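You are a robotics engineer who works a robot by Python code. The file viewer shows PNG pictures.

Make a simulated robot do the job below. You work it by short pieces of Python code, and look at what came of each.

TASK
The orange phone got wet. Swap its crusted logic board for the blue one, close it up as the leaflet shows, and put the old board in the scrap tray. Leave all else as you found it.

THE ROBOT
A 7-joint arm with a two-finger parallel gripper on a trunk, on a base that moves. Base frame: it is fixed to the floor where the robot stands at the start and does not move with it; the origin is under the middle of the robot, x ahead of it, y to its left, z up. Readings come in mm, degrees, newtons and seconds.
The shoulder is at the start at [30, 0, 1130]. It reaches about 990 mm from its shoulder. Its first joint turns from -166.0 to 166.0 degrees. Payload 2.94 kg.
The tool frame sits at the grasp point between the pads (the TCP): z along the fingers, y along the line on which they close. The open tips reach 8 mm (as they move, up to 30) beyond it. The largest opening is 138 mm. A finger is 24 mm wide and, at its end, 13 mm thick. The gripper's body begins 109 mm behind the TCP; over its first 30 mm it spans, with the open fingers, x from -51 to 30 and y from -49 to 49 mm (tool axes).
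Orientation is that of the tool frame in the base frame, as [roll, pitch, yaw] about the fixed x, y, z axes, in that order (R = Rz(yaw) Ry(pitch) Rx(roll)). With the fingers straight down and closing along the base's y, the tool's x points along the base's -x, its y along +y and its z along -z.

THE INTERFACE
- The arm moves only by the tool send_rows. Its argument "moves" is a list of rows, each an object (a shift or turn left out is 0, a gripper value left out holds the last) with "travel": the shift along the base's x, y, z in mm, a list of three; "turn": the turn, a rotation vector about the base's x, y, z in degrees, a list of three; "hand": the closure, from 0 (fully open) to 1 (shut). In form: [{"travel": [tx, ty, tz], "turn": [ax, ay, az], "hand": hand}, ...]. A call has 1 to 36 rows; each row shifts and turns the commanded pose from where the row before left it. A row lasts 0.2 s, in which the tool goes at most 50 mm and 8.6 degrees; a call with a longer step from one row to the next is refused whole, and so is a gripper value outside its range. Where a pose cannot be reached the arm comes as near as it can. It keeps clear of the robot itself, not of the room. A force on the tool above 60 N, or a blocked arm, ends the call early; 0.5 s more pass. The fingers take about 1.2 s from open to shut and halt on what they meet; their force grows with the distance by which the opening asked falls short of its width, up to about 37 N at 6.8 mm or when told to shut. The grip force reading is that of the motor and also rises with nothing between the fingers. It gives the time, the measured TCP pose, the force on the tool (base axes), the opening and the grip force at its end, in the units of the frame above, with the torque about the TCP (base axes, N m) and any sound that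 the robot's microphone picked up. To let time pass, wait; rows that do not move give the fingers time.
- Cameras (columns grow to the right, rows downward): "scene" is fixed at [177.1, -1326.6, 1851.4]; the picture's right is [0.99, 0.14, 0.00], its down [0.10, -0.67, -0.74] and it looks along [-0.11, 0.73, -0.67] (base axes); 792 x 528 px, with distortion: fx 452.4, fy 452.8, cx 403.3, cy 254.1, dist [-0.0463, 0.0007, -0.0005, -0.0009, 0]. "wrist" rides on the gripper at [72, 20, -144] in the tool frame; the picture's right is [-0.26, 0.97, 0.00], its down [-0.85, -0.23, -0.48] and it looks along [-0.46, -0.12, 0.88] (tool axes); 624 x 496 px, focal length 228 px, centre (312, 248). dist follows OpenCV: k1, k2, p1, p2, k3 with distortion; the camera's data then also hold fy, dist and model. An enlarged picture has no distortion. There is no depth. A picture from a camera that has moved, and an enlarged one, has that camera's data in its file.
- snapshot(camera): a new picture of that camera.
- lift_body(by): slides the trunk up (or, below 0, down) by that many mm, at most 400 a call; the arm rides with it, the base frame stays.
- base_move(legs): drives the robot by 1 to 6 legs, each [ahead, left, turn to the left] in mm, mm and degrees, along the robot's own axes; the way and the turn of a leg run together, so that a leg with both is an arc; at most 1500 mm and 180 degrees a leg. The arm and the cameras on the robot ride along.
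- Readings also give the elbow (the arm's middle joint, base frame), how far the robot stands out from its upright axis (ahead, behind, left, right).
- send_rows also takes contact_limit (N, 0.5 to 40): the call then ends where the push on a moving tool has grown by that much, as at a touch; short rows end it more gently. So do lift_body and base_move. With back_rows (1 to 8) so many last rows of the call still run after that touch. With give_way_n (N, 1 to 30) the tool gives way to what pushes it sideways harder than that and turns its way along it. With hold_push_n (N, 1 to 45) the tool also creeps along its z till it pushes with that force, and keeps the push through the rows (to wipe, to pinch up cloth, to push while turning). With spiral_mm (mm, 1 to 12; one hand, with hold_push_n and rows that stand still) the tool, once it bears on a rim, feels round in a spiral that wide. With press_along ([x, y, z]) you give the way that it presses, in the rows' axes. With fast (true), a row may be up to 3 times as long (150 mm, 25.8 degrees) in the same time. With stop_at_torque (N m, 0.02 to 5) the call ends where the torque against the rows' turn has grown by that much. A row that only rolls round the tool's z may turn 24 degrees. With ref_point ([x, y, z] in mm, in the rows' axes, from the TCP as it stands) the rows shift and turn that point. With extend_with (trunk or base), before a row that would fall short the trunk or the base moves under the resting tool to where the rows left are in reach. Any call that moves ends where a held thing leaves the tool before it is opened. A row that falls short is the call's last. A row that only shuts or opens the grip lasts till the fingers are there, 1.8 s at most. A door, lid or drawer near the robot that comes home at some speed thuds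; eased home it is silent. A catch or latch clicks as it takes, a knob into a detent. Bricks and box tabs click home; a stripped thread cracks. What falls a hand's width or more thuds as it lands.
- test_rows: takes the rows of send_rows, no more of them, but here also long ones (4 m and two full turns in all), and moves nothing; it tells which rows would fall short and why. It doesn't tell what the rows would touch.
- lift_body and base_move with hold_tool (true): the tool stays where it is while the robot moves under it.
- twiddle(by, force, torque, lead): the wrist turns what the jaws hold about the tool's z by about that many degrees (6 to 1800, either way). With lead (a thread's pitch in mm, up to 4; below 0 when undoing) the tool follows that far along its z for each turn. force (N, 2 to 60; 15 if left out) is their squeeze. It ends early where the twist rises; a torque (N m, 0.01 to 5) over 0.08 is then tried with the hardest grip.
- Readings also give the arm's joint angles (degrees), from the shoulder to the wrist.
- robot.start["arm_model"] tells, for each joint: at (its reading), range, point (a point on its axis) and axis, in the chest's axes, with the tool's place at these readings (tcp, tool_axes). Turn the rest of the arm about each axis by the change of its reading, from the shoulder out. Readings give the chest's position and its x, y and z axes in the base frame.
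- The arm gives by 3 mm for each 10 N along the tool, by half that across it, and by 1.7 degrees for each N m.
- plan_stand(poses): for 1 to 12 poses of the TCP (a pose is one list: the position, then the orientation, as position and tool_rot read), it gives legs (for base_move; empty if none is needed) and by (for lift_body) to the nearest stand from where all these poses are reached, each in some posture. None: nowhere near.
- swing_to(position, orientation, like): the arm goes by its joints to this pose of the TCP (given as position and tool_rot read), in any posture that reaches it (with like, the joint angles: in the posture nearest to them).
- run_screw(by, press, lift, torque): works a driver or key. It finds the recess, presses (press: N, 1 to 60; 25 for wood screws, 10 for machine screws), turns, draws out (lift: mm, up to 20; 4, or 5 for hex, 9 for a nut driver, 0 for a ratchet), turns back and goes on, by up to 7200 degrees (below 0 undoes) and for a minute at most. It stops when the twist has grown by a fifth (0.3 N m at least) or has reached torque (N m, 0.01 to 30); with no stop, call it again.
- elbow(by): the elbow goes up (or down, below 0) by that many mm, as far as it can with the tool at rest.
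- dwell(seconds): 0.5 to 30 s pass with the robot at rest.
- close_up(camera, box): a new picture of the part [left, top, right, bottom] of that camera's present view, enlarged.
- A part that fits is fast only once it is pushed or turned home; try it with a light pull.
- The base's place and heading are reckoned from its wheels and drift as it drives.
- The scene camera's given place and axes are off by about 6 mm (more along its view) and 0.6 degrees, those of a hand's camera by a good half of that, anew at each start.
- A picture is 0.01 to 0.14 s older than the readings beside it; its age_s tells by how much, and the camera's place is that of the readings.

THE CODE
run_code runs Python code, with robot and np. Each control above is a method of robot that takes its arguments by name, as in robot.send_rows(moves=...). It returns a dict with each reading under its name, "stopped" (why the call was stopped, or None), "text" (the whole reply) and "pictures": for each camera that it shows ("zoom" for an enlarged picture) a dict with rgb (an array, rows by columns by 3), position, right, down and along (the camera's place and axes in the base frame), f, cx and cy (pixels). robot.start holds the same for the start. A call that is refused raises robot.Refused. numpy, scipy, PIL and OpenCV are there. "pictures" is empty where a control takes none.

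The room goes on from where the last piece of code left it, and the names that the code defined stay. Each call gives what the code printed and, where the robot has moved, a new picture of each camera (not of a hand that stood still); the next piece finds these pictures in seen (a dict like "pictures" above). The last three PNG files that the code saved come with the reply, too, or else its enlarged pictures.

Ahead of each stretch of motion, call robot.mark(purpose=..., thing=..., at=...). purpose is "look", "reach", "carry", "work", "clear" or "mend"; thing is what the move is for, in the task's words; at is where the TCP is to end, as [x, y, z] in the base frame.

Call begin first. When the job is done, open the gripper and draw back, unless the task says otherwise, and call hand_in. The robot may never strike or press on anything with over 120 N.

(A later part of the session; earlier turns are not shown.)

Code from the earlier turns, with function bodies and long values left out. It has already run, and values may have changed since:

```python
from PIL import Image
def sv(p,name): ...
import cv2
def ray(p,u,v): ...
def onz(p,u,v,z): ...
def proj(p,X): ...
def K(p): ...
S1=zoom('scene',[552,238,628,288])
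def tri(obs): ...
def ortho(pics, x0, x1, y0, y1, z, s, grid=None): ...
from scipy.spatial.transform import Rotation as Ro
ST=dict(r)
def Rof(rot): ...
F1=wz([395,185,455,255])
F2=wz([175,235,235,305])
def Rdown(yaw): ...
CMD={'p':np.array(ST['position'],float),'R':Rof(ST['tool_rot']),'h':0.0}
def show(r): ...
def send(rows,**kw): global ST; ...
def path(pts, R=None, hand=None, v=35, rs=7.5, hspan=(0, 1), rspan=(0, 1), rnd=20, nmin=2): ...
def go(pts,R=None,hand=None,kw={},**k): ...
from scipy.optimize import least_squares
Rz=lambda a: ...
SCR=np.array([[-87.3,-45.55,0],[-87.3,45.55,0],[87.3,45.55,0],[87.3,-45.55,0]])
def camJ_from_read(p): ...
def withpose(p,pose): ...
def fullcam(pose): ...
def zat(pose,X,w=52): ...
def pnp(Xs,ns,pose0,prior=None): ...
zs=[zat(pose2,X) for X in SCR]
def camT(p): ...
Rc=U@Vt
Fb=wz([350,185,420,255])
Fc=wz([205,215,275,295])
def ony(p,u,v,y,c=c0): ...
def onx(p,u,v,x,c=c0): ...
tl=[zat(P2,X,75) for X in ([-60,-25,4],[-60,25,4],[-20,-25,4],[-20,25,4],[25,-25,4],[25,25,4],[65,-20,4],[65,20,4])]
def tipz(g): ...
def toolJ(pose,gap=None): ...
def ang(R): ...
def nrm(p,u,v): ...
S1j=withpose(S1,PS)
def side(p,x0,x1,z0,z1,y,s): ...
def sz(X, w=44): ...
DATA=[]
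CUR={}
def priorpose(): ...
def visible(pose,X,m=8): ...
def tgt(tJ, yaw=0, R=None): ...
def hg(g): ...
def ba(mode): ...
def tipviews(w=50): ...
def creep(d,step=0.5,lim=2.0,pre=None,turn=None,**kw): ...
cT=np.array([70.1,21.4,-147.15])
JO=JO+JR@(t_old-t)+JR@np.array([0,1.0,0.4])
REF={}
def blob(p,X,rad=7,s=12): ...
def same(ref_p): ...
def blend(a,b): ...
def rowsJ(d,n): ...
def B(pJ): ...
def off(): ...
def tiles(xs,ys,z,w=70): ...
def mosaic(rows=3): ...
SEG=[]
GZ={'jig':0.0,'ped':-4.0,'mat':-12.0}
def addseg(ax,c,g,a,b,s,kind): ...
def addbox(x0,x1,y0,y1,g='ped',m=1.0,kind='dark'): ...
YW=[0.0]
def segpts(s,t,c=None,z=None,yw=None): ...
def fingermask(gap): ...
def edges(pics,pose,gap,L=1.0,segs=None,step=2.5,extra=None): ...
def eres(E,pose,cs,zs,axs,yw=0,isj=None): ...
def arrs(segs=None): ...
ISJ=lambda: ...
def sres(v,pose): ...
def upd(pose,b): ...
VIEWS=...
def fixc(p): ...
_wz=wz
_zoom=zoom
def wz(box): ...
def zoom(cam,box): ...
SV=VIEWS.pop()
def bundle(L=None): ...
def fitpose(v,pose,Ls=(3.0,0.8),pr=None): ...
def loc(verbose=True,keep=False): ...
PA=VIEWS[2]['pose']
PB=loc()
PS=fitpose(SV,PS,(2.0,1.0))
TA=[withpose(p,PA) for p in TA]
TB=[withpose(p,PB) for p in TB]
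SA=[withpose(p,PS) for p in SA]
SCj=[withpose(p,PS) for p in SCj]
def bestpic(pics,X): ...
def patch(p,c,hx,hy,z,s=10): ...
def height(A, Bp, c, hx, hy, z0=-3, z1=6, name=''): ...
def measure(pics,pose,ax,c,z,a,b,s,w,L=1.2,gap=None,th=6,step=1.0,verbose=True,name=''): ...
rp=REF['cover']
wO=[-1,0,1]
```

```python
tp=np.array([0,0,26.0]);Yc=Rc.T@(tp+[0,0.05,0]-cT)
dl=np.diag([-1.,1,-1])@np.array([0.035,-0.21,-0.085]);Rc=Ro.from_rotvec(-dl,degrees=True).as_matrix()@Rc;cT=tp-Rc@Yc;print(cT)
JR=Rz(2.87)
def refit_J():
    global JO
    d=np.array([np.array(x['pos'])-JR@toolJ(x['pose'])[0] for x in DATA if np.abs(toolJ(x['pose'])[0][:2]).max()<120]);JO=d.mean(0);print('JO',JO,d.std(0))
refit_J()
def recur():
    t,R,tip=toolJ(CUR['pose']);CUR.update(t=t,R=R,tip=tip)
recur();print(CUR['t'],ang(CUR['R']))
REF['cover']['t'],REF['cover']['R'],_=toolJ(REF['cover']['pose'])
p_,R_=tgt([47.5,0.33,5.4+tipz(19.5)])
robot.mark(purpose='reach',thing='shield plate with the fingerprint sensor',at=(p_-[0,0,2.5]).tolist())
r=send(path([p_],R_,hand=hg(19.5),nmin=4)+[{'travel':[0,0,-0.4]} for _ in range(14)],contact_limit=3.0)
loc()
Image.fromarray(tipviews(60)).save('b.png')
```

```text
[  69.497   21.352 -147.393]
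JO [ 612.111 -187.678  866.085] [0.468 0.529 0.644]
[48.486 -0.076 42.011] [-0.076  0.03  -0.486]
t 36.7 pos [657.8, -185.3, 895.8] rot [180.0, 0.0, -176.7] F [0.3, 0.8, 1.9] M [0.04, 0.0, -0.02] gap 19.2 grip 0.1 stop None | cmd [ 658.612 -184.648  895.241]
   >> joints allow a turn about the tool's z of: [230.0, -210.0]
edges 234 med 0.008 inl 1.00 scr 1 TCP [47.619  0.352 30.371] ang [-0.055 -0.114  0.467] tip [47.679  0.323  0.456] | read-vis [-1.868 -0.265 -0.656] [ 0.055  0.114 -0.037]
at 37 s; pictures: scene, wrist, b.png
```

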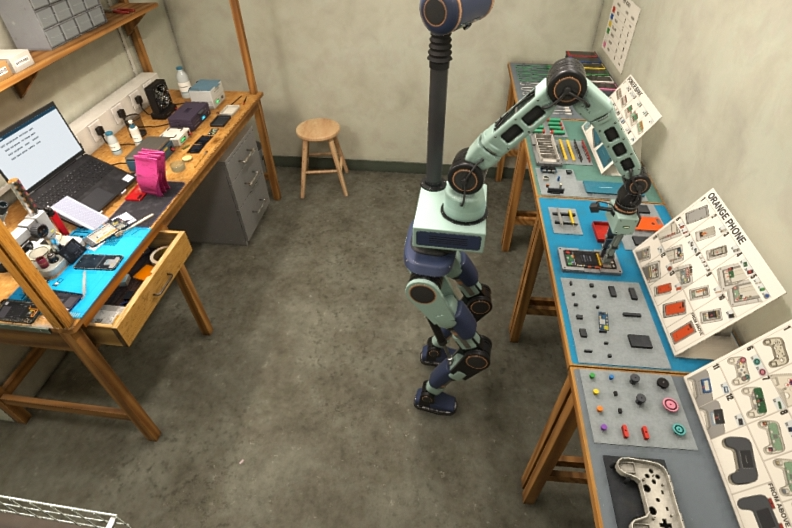

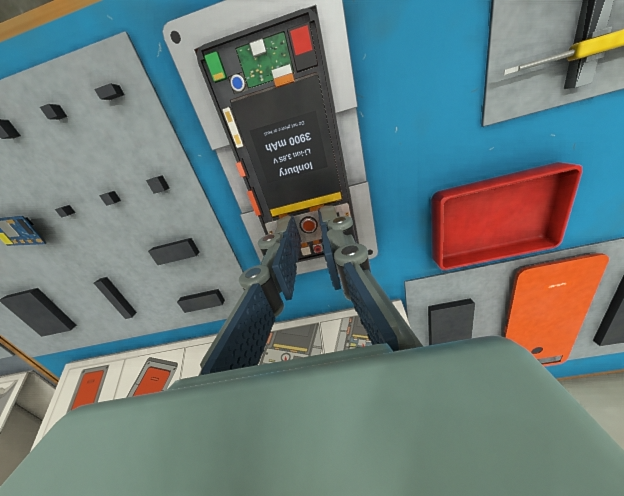

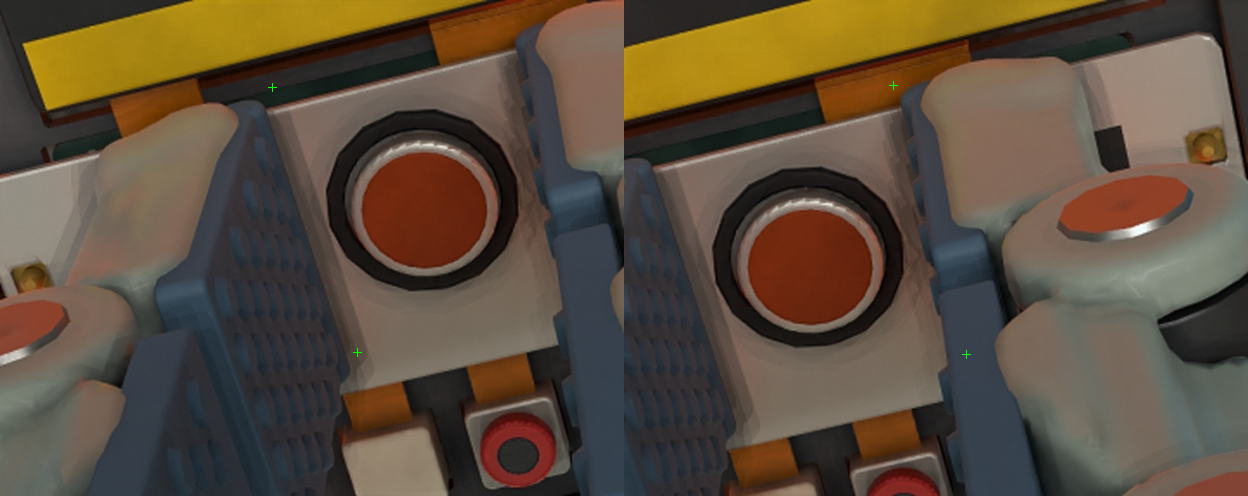

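```python
for x in DATA:
    t,R,_=toolJ(x['pose']);print(t,'ang',ang(R),' cmd-vis',JR.T@(x['cmd']-JO)-t,ang(JR.T@x['cR'])-ang(R))
for p in (F1,F2,Fb,Fc): fixc(p)
def pin(p,u,v,rad=60):
    return u,v
Fd=wz([320,205,370,245]);Fe=wz([245,220,295,260])
Image.fromarray(np.hstack([Fd['rgb'],Fe['rgb']])).save('a.png')
for xx in (13,14,15,16):
    print(xx,[onx(p,u,v,xx,cT)[1:] for p,u,v in ((F1,529,153),(F2,72,287),(Fb,420,160),(Fc,158,240))])
```

```text
[-0.512 -5.349 64.586] ang [ 0.299  0.023 -0.094]  cmd-vis [ 0.749  0.309 -0.671] [-0.299 -0.023 -0.176]
[-25.509  -0.084  25.408] ang [-0.209 -0.545 -0.073]  cmd-vis [-0.237  0.036 -0.993] [-0.056  0.313 -0.189]
[-25.478  -0.009  25.775] ang [-0.243 -0.398 -0.09 ]  cmd-vis [-0.268 -0.039 -1.359] [-0.021  0.166 -0.172]
[-27.299  -0.756  24.86 ] ang [-0.148 -0.324 -0.114]  cmd-vis [0.471 1.078 0.255] [ 0.162  0.278 -0.143]
[-27.415  -0.769  24.724] ang [-0.011 -0.138 -0.096]  cmd-vis [0.487 1.096 0.29 ] [ 0.025  0.093 -0.161]
[-27.617   0.317  26.826] ang [ 0.004 -0.169 -0.078]  cmd-vis [0.512 0.815 0.189] [ 0.056  0.052 -0.167]
[-28.027   0.047  36.439] ang [ 0.082 -0.047 -0.046]  cmd-vis [0.922 1.084 0.575] [-0.022 -0.071 -0.2  ]
[-28.062   0.105  36.444] ang [-0.029 -0.09  -0.073]  cmd-vis [0.957 1.026 0.571] [ 0.089 -0.027 -0.172]
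[-27.3     0.281  26.855] ang [ 0.007 -0.208 -0.061]  cmd-vis [ 0.641  1.059 -1.659] [ 0.086  0.011 -0.19 ]
[-27.419   1.163  28.754] ang [-0.27  -0.264 -0.052]  cmd-vis [0.476 3.379 0.443] [ 0.363  0.067 -0.198]
[-28.494   0.592  66.988] ang [ 0.064 -0.403 -0.079]  cmd-vis [ 1.537  1.051 -0.492] [ 0.029  0.206 -0.172]
[196.418 217.236  18.273] ang [ 0.356 -0.647  0.155]  cmd-vis [-1.36  -1.053  1.242] [-0.263  0.45  -0.406]
[20.669 -0.148 66.81 ] ang [ 0.312 -0.322 -0.054]  cmd-vis [-0.324  0.386 -0.544] [-0.219  0.125 -0.197]
[48.005  0.183 41.725] ang [-0.066 -0.124 -0.28 ]  cmd-vis [-0.424  0.109 -0.279] [-0.117  0.039 -0.003]
[48.486 -0.076 42.011] ang [-0.076  0.03  -0.486]  cmd-vis [-0.905  0.368 -0.566] [-0.107 -0.114  0.203]
[47.619  0.352 30.371] ang [-0.055 -0.114  0.467]  cmd-vis [-1.024  0.346 -1.215] [-0.051 -0.001 -0.264]
13 [array([ 85.268, -29.814]), array([-85.109, -30.581]), array([ 61.802, -12.897]), array([-61.998, -13.629])]
14 [array([ 84.137, -31.895]), array([-83.225, -32.649]), array([ 61.086, -15.278]), array([-60.523, -15.996])]
15 [array([ 83.006, -33.976]), array([-81.341, -34.716]), array([ 60.37 , -17.659]), array([-59.047, -18.364])]
16 [array([ 81.874, -36.057]), array([-79.456, -36.784]), array([ 59.654, -20.039]), array([-57.572, -20.732])]
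at 37 s; pictures: a.png
```

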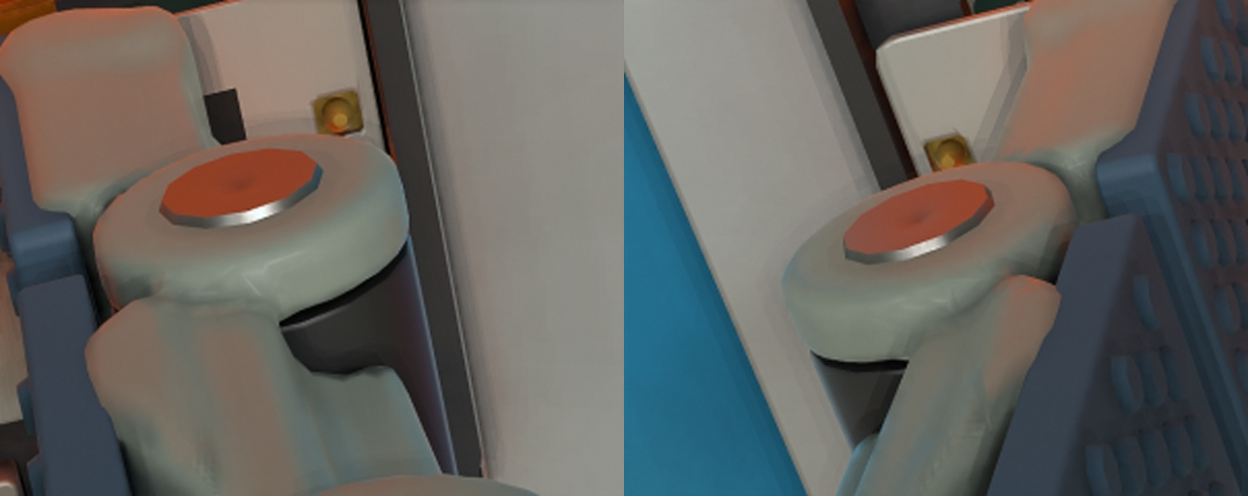

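```python
pins=[(137.8,onx(F1,529,153,13.9,cT),onx(F2,72,287,13.9,cT)),(92.1,onx(Fb,420,160,13.9,cT),onx(Fc,158,240,13.9,cT)),(19.2,onx(Fd,240,184,13.9,cT),onx(Fe,294,218,13.9,cT))]
for g,a,b in pins: print(g,a,b,(a[1]-b[1])-g)
zp=[(g,(a[2]+b[2])/2) for g,a,b in pins]
def f(a):
    c=lambda g:np.sqrt(a[0]**2-(g/2-a[1])**2)-a[0]
    return [c(g)+a[2]-z for g,z in zp]+[3*(c(19.2)+a[3]-27.47),3*(c(84.1)+a[3]-24.73)]
o=least_squares(f,[80,15,-5,29]);print(o.x,o.fun);TZ=o.x
def tipz(g): return np.sqrt(TZ[0]**2-(g/2-TZ[1])**2)-TZ[0]+TZ[3]
print([(g,round(tipz(g),2)) for g in (0,6,10,15,19,25,30,40,60,77,84,100,110,137.8)])
OFFANG=np.array([0,0.05,-0.2])
def tgt(tJ,yaw=0,R=None):
    RJ=Rdown(yaw) if R is None else R
    return CMD['p']+JR@(np.array(tJ,float)-CUR['t']), JR@Ro.from_rotvec(OFFANG,degrees=True).as_matrix()@RJ
p_,R_=tgt(CUR['t']+[0,0,-0.2])
rows=path([p_],R_,nmin=2)+[{'hand':hg(12)},{},{},{}]
r=send(rows)
loc()
Image.fromarray(tipviews(60)).save('b.png')
```

```text
137.8 [ 13.9    84.25  -31.687] [ 13.9   -83.413 -32.442] 29.863558977220748
92.1 [ 13.9    61.158 -15.04 ] [ 13.9  -60.67 -15.76] 29.72761828725791
19.2 [ 13.9    24.127 -10.469] [ 13.9   -23.835 -10.781] 28.761878746304365
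[63.737 20.553 -9.872 28.441] [-0.011  0.206 -0.195  0.069 -0.069]
[(0, np.float64(25.04)), (6, np.float64(25.98)), (10, np.float64(26.51)), (15, np.float64(27.09)), (19, np.float64(27.48)), (25, np.float64(27.93)), (30, np.float64(28.2)), (40, np.float64(28.44)), (60, np.float64(27.74)), (77, np.float64(25.86)), (84, np.float64(24.72)), (100, np.float64(21.23)), (110, np.float64(18.33)), (137.8, np.float64(6.24))]
t 38.3 pos [658.0, -185.4, 896.2] rot [-179.9, 0.2, -177.2] F [1.4, -0.1, 5.4] M [-0.03, -0.01, 0.01] gap 10.1 grip 1.1 stop None | cmd [ 658.612 -184.648  895.041]
   >> mean force: [0.82, 0.09, 5.15]
   >> joints allow a turn about the tool's z of: [230.0, -210.0]
edges 243 med 0.008 inl 0.99 scr 1 TCP [47.843  0.258 30.74 ] ang [-0.095 -0.128 -0.015] tip [47.902  0.214  4.213] | read-vis [-1.898 -0.281 -0.625] [-0.005 -0.072 -0.055]
at 38 s; pictures: scene, wrist, b.png
```

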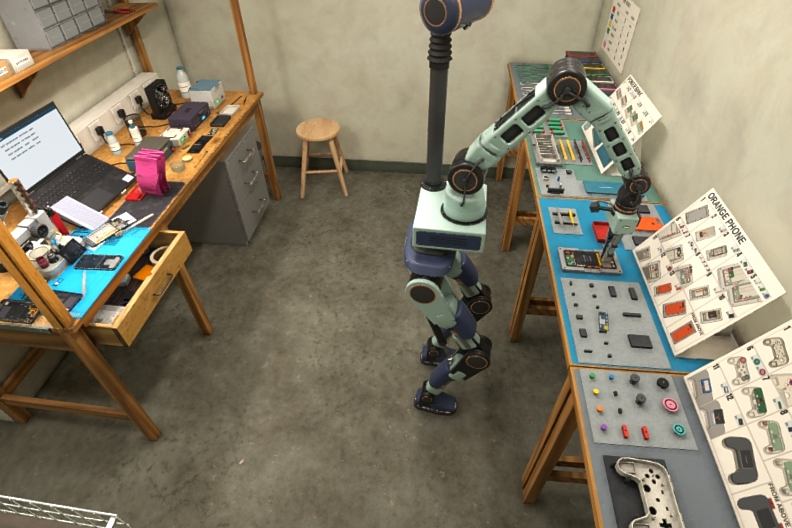

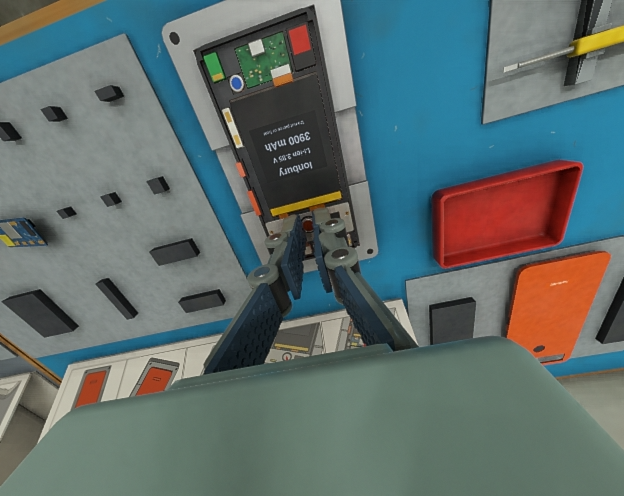

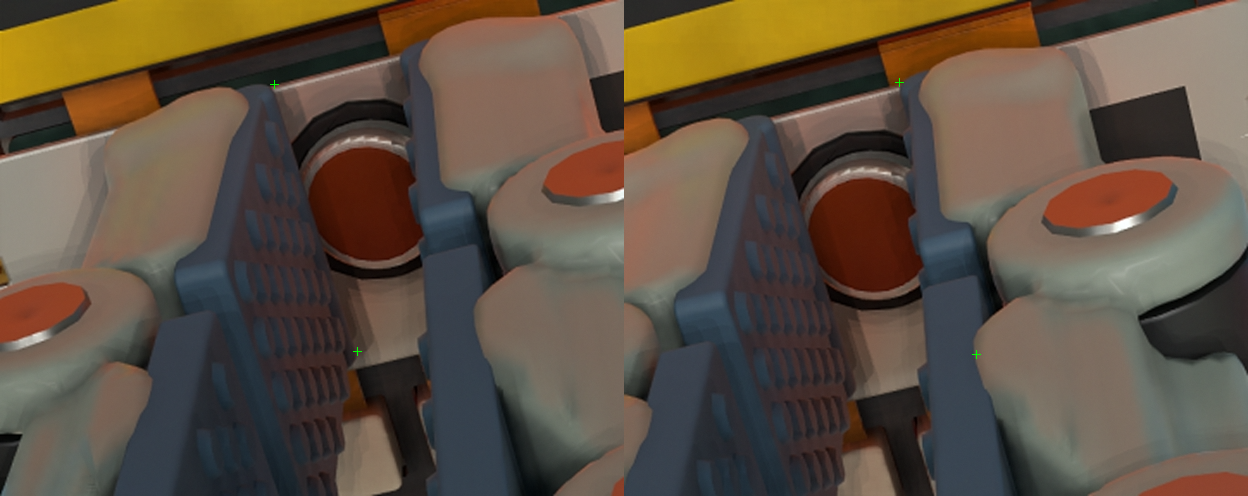

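```python
Fd2=same(Fd);Fe2=same(Fe)
Image.fromarray(np.vstack([np.hstack([Fd['rgb'],Fe['rgb']]),np.hstack([Fd2['rgb'],Fe2['rgb']])])).save('a.png')
q=sz([48,0,15],40);sv(q,'b.png')
Image.fromarray(ortho([zat(CUR['pose'],[45,0,4],60)],30,65,-22,22,4,24,5)).save('c.png')
```

```text
at 38 s; pictures: a.png, b.png, c.png
```

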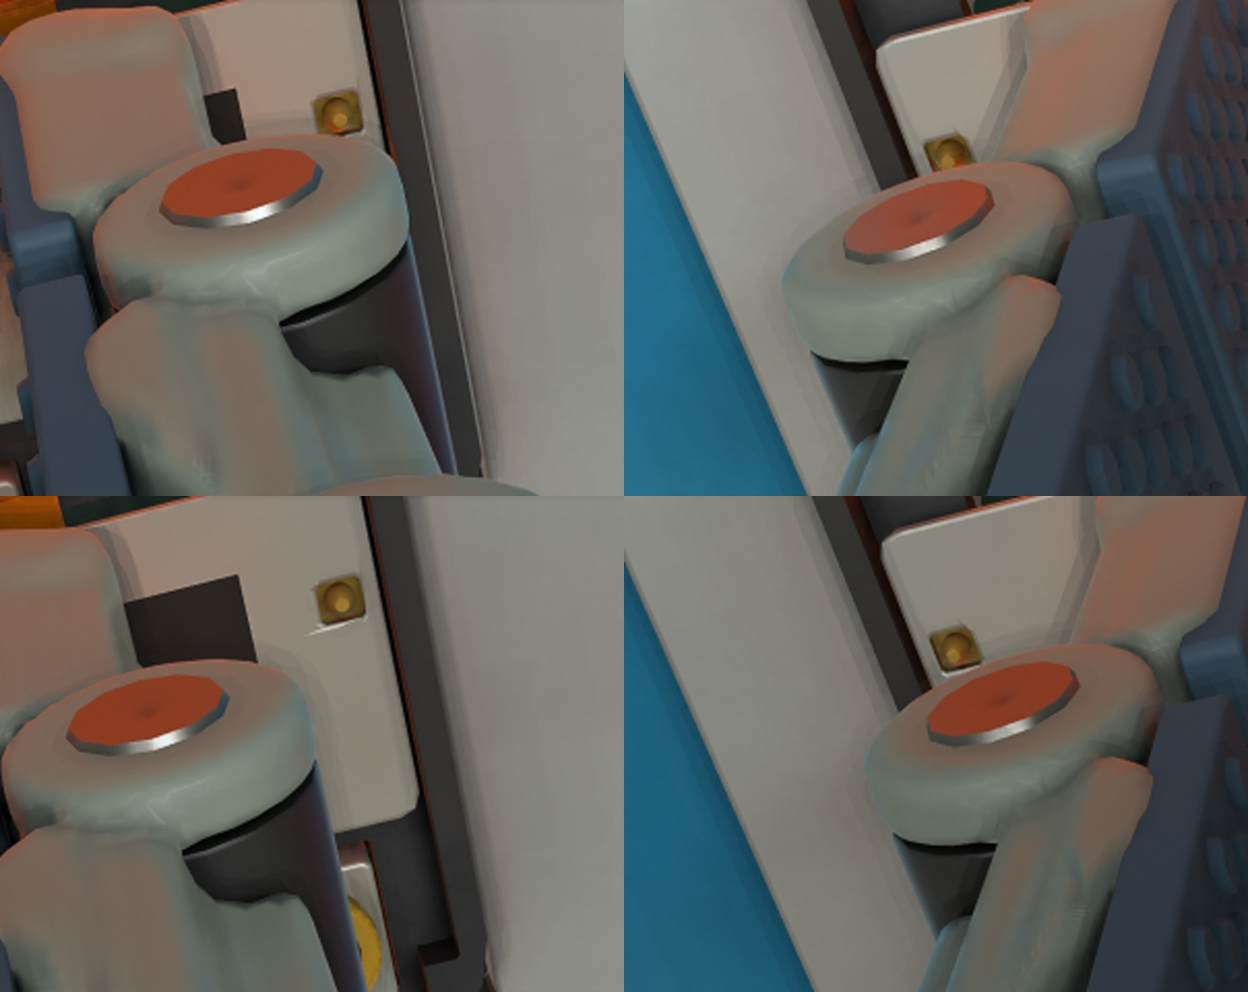

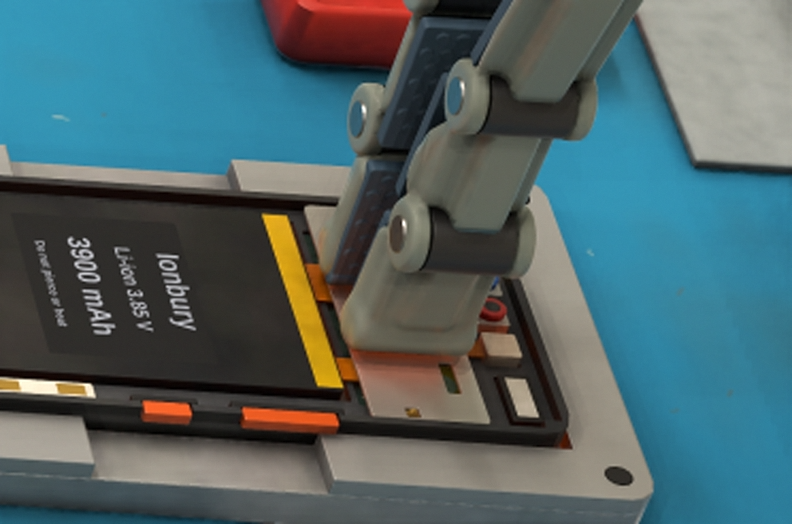

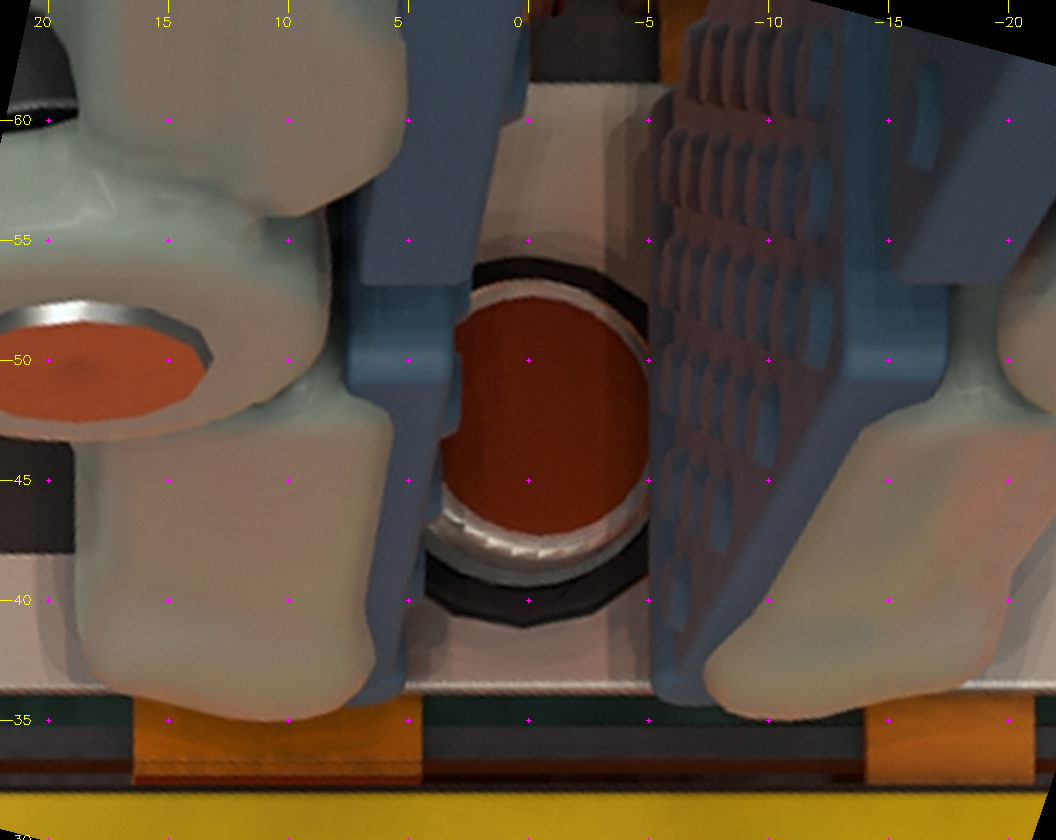

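```python
a=onx(Fd2,147,215,13.9,cT);b=onx(Fe2,379,203,13.9,cT);print(a,b,a[1]-b[1]-10.1)
def sideT(pics,x,y0,y1,z0,z1,s):
    Y,Z=np.meshgrid(np.arange(y0,y1,1/s),np.arange(z0,z1,1/s));P=np.stack([np.full_like(Y,x),Y,Z],-1)
    acc=np.zeros(Y.shape+(3,));w=np.zeros(Y.shape+(1,))
    for p in pics:
        uv=proj(withpose(p,(cT,Rc)),P).astype(np.float32)
        im=cv2.remap(p['rgb'].astype(np.float32),uv[...,0],uv[...,1],cv2.INTER_CUBIC);m=((uv[...,0]>0)&(uv[...,0]<623)&(uv[...,1]>0)&(uv[...,1]<495))[...,None];acc+=im*m;w+=m
    im=np.clip(acc/np.maximum(w,1e-6)*1.5,0,255).astype(np.uint8)
    for z in range(int(np.ceil(z0/5)*5),int(z1),5):
        v=int((z-z0)*s);cv2.putText(im,str(z),(0,v+4),0,0.4,(0,255,0),1)
        for y in range(int(np.ceil(y0/5)*5),int(y1),5): cv2.drawMarker(im,(int((y-y0)*s),v),(0,255,0),cv2.MARKER_CROSS,5,1)
    for y in range(int(np.ceil(y0/5)*5),int(y1),5): cv2.putText(im,str(y),(int((y-y0)*s)-8,12),0,0.4,(0,255,0),1)
    return im
now=[wz([255,195,375,290])]
Image.fromarray(np.vstack([sideT(TB,11.5,-45,45,-25,35,12),sideT(now,11.5,-45,45,-25,35,12)])).save('a.png')
```

```text
[ 13.9    19.13  -11.512] [ 13.9   -18.886 -11.615] 27.91595117986929
at 38 s; pictures: a.png
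```

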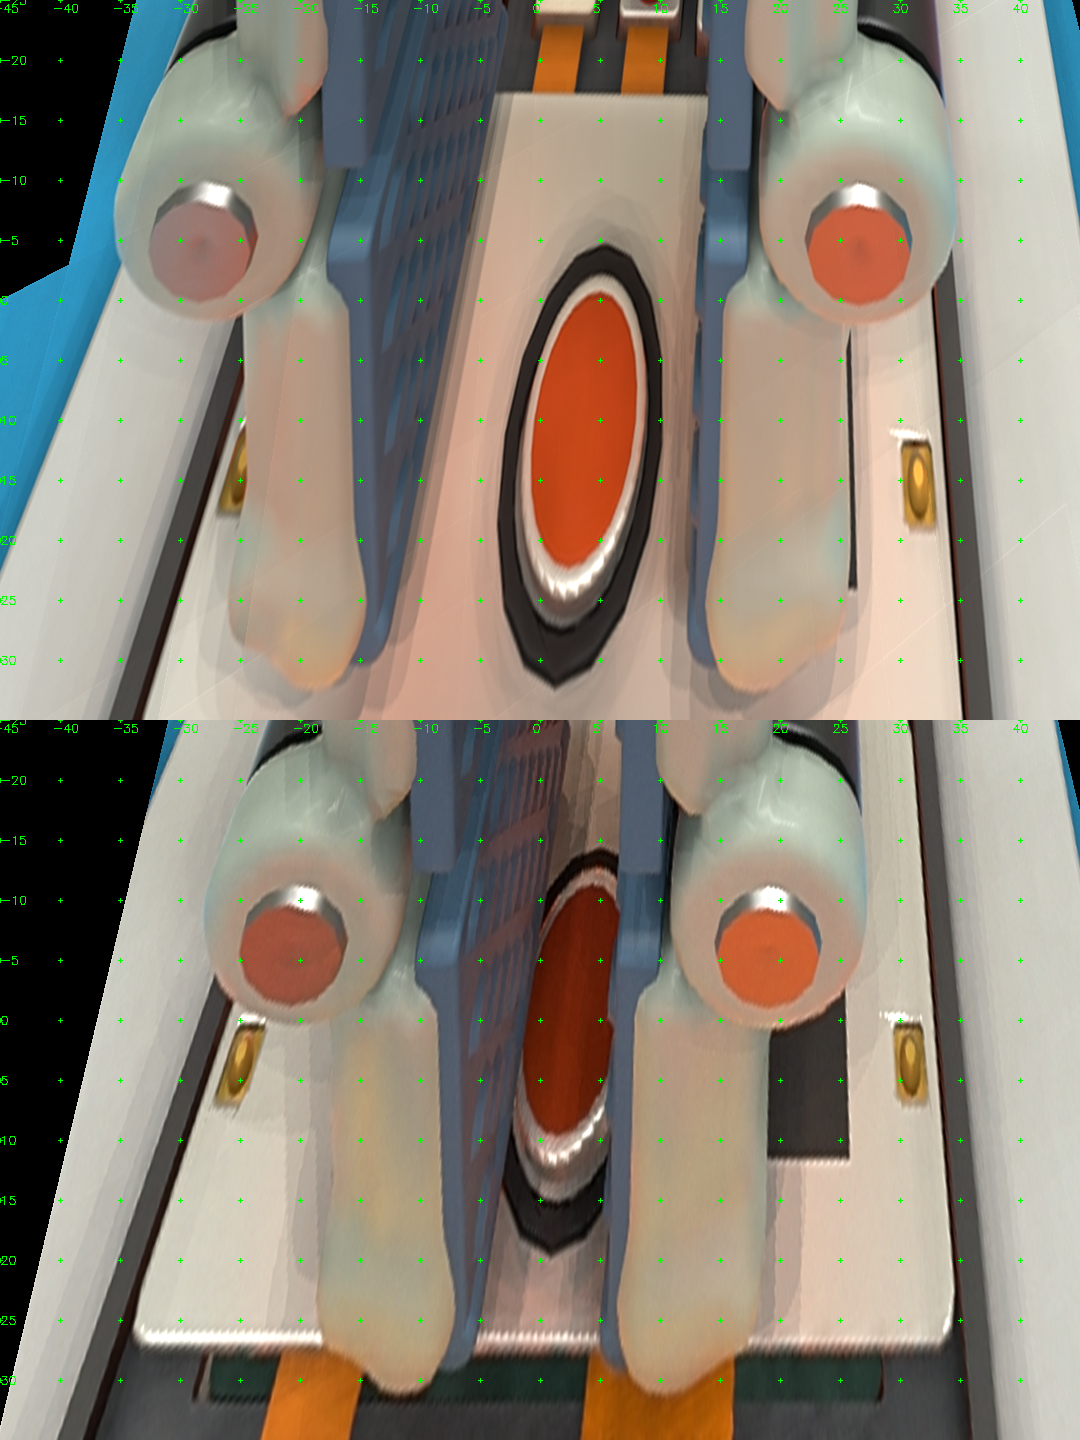

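```python
qs=[sz([45,0,8],30) for _ in range(4)]
q=dict(qs[0]);q['rgb']=np.mean([a['rgb'] for a in qs],0).astype(np.uint8)
im=side(q,22,66,-14,22,5.3,28)
Image.fromarray(np.clip(im*1.3,0,255).astype(np.uint8)).save('a.png')
w_=zat(CUR['pose'],[36,0,4],30);Image.fromarray(cv2.resize(np.clip(w_['rgb']*1.5,0,255).astype(np.uint8),None,fx=2,fy=2,interpolation=cv2.INTER_CUBIC)).save('b.png')
print(PS[0],CUR['pose'][0])
```

```text
[ -490.978 -1119.99    992.741] [-21.976  21.875 177.941]
at 38 s; pictures: a.png, b.png
```

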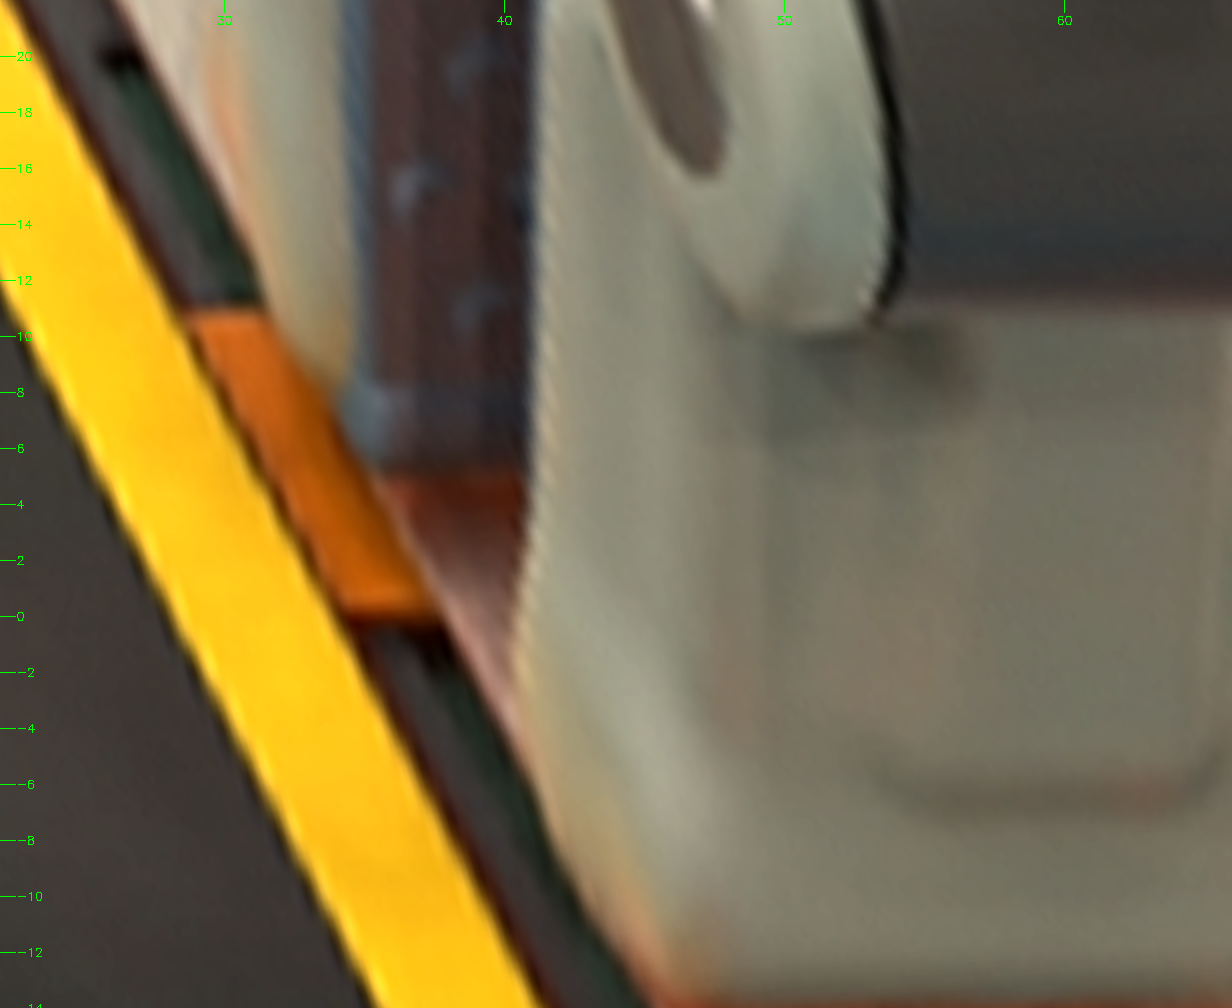

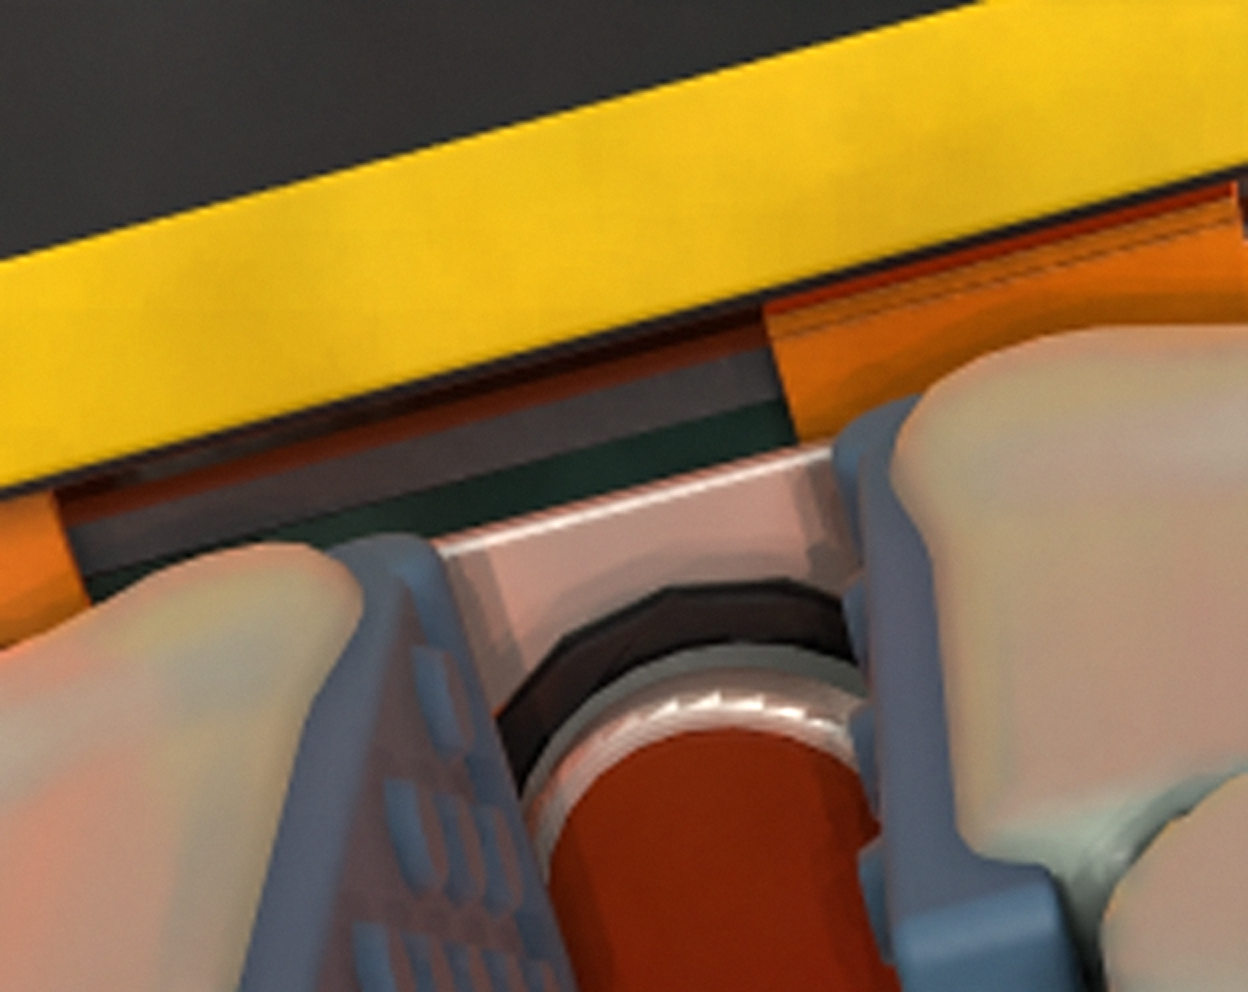

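```python
robot.mark(purpose='mend',thing='shield plate with the fingerprint sensor',at=(CMD['p']+[0,0,-0.5]).tolist())
rows=rowsJ([0,0.1,2.2],2)+[{'hand':hg(17.6)}]+rowsJ([0,0,-2.7],3)+[{},{}]
r=send(rows)
loc()
r=send([{'hand':hg(14.3)},{},{},{}])
loc()
Image.fromarray(ortho([zat(CUR['pose'],[45,0,4],60)],30,65,-22,22,3,24,5)).save('c.png')
```

```text
t 40.2 pos [658.3, -184.6, 895.8] rot [-179.9, 0.1, -177.2] F [-1.0, -0.3, 1.8] M [-0.04, -0.01, 0.02] gap 18.0 grip 0.0 stop None | cmd [ 658.607 -184.548  894.541]
   >> mean force: [-0.64, 0.15, 2.33]
   >> joints allow a turn about the tool's z of: [230.0, -210.0]
edges 236 med 0.008 inl 1.00 scr 1 TCP [46.937  0.255 30.193] ang [-0.098 -0.034 -0.027] tip [46.953  0.209  2.807] | read-vis [-0.652  0.506 -0.478] [-0.002 -0.066 -0.043]
t 41.8 pos [658.4, -184.8, 895.5] rot [-179.9, 0.1, -177.2] F [-0.5, 0.0, 4.5] M [0.04, 0.02, 0.01] gap 14.0 grip 0.3 stop None | cmd [ 658.607 -184.548  894.541]
   >> mean force: [-0.42, 0.06, 3.83]
   >> joints allow a turn about the tool's z of: [230.0, -210.0]
edges 236 med 0.008 inl 1.00 scr 1 TCP [46.993  0.051 29.808] ang [-0.137 -0.118 -0.042] tip [47.049 -0.014  2.825] | read-vis [-0.618  0.506 -0.394] [ 0.037  0.018 -0.028]
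at 42 s; pictures: scene, wrist, c.png
```

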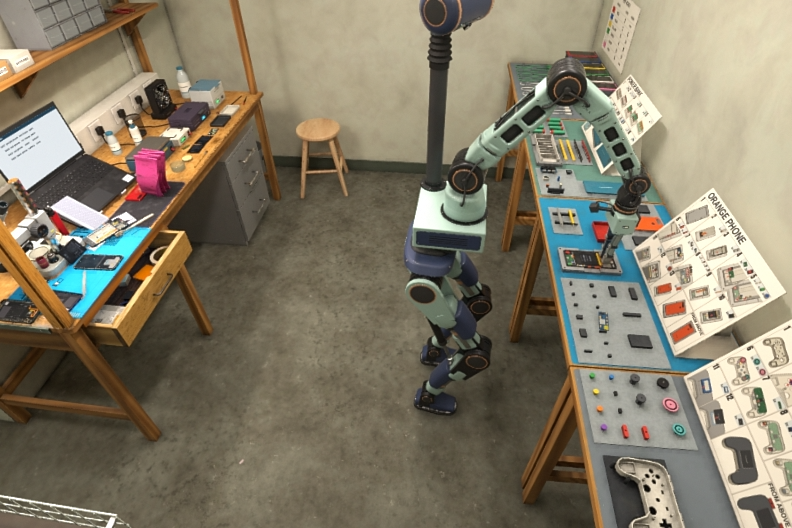

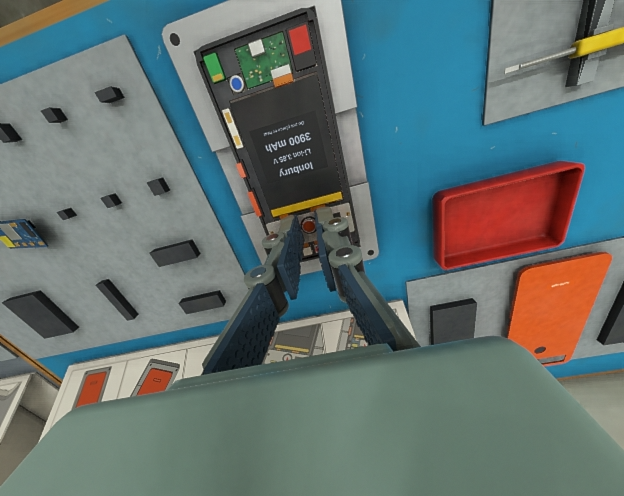

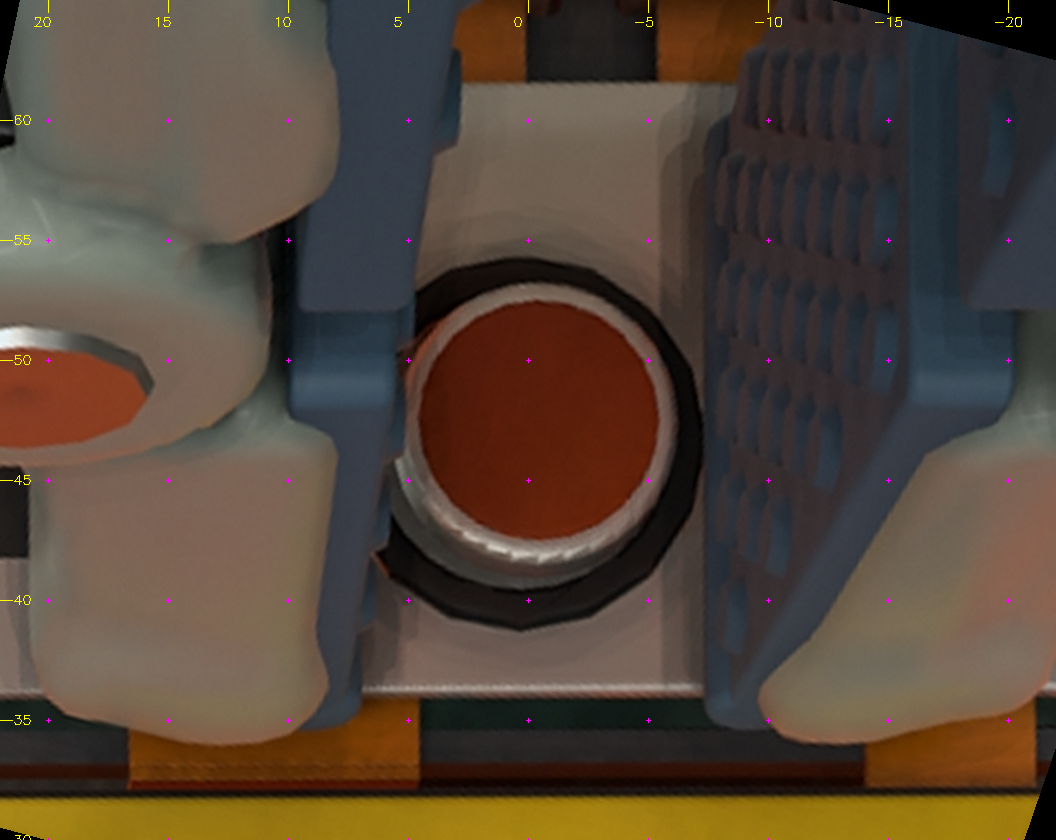

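```python
robot.mark(purpose='reach',thing='fingerprint sensor',at=(CMD['p']+[0,0,-0.3]).tolist())
rows=[{'travel':[0,0,-0.06],'hand':hg(g)} for g in np.linspace(14.3,9.8,6)[1:]]+[{},{},{}]
r=send(rows)
loc()
Image.fromarray(ortho([zat(CUR['pose'],[45,0,4],60)],30,65,-22,22,3,24,5)).save('c.png')
```

```text
t 43.8 pos [657.6, -184.4, 896.9] rot [-179.8, 0.2, -177.2] F [0.1, 0.3, 7.4] M [0.0, 0.02, 0.01] gap 9.1 grip 0.3 stop None | cmd [ 658.607 -184.548  894.241]
   >> mean force: [-0.34, -0.06, 6.45]
   >> joints allow a turn about the tool's z of: [230.0, -210.0]
edges 240 med 0.008 inl 1.00 scr 1 TCP [47.067  0.483 30.747] ang [-0.194 -0.198 -0.074] tip [47.158  0.394  4.348] | read-vis [-1.471  0.513  0.067] [-0.006 -0.002  0.003]
at 44 s; pictures: scene, wrist, c.png
```

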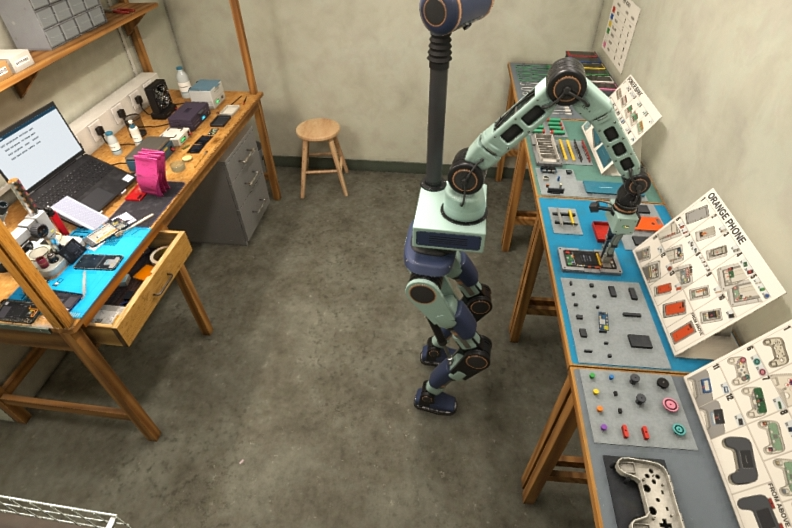

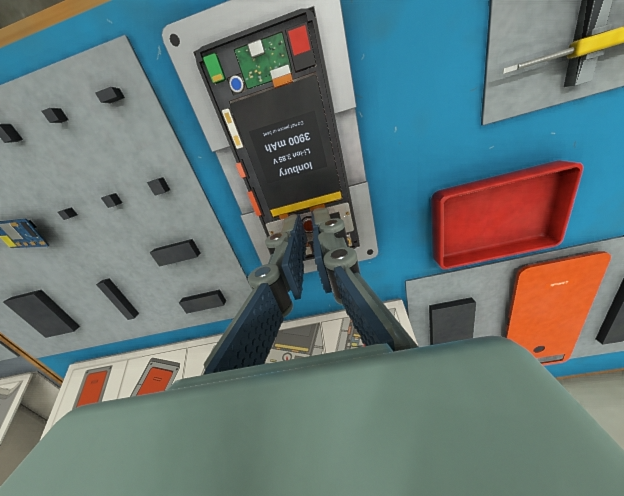

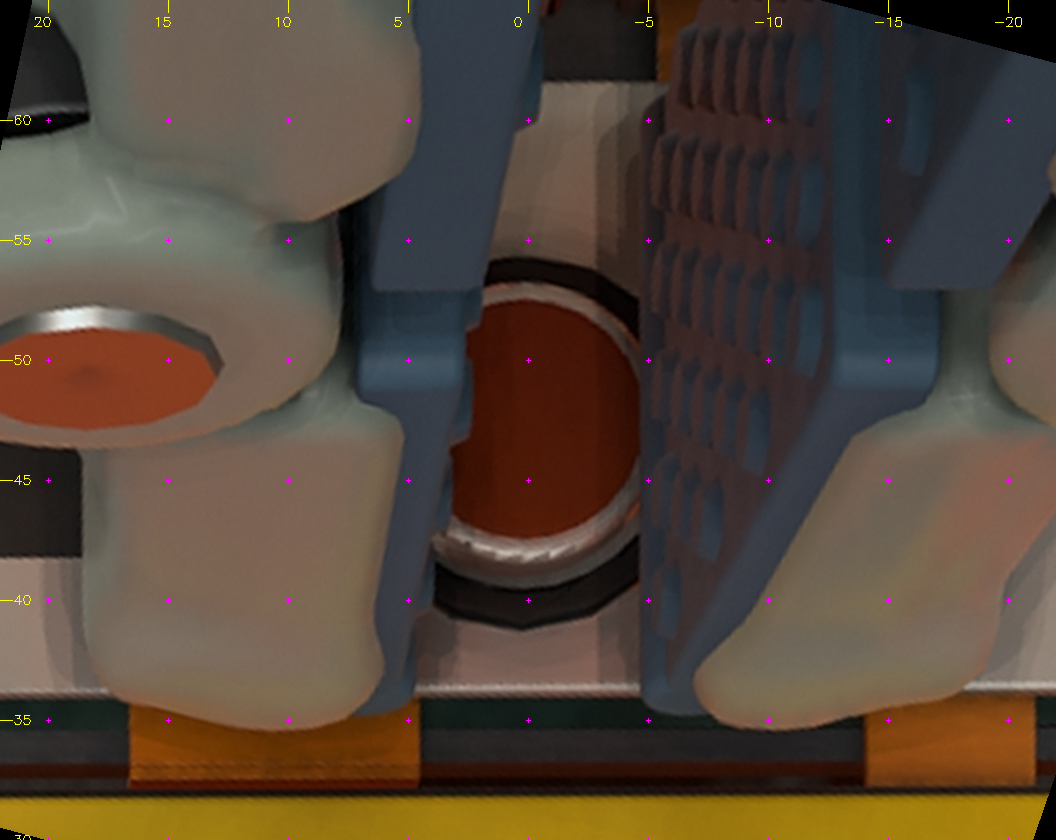

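```python
robot.mark(purpose='mend',thing='fingerprint sensor',at=(CMD['p']+[0,0,1.2]).tolist())
rows=rowsJ([0,0,3.0],2)+[{'hand':hg(13.6)}]+rowsJ([0,0,-1.6],2)+[{},{},{}]
r=send(rows)
loc()
Image.fromarray(ortho([zat(CUR['pose'],[45,0,4],60)],30,65,-22,22,3,24,5)).save('c.png')
```

```text
t 45.7 pos [659.0, -185.2, 895.7] rot [-179.8, 0.2, -177.2] F [1.3, 0.1, 0.7] M [-0.01, -0.03, -0.02] gap 13.3 grip 0.1 stop None | cmd [ 658.607 -184.548  895.641]
   >> mean force: [-0.43, 0.07, 1.16]
   >> joints allow a turn about the tool's z of: [230.0, -210.0]
edges 238 med 0.008 inl 0.99 scr 1 TCP [47.983  0.647 30.154] ang [-0.199 -0.167 -0.075] tip [48.061  0.553  3.248] | read-vis [-1.028 -0.52  -0.539] [-0.001 -0.033  0.005]
at 46 s; pictures: scene, wrist, c.png
```

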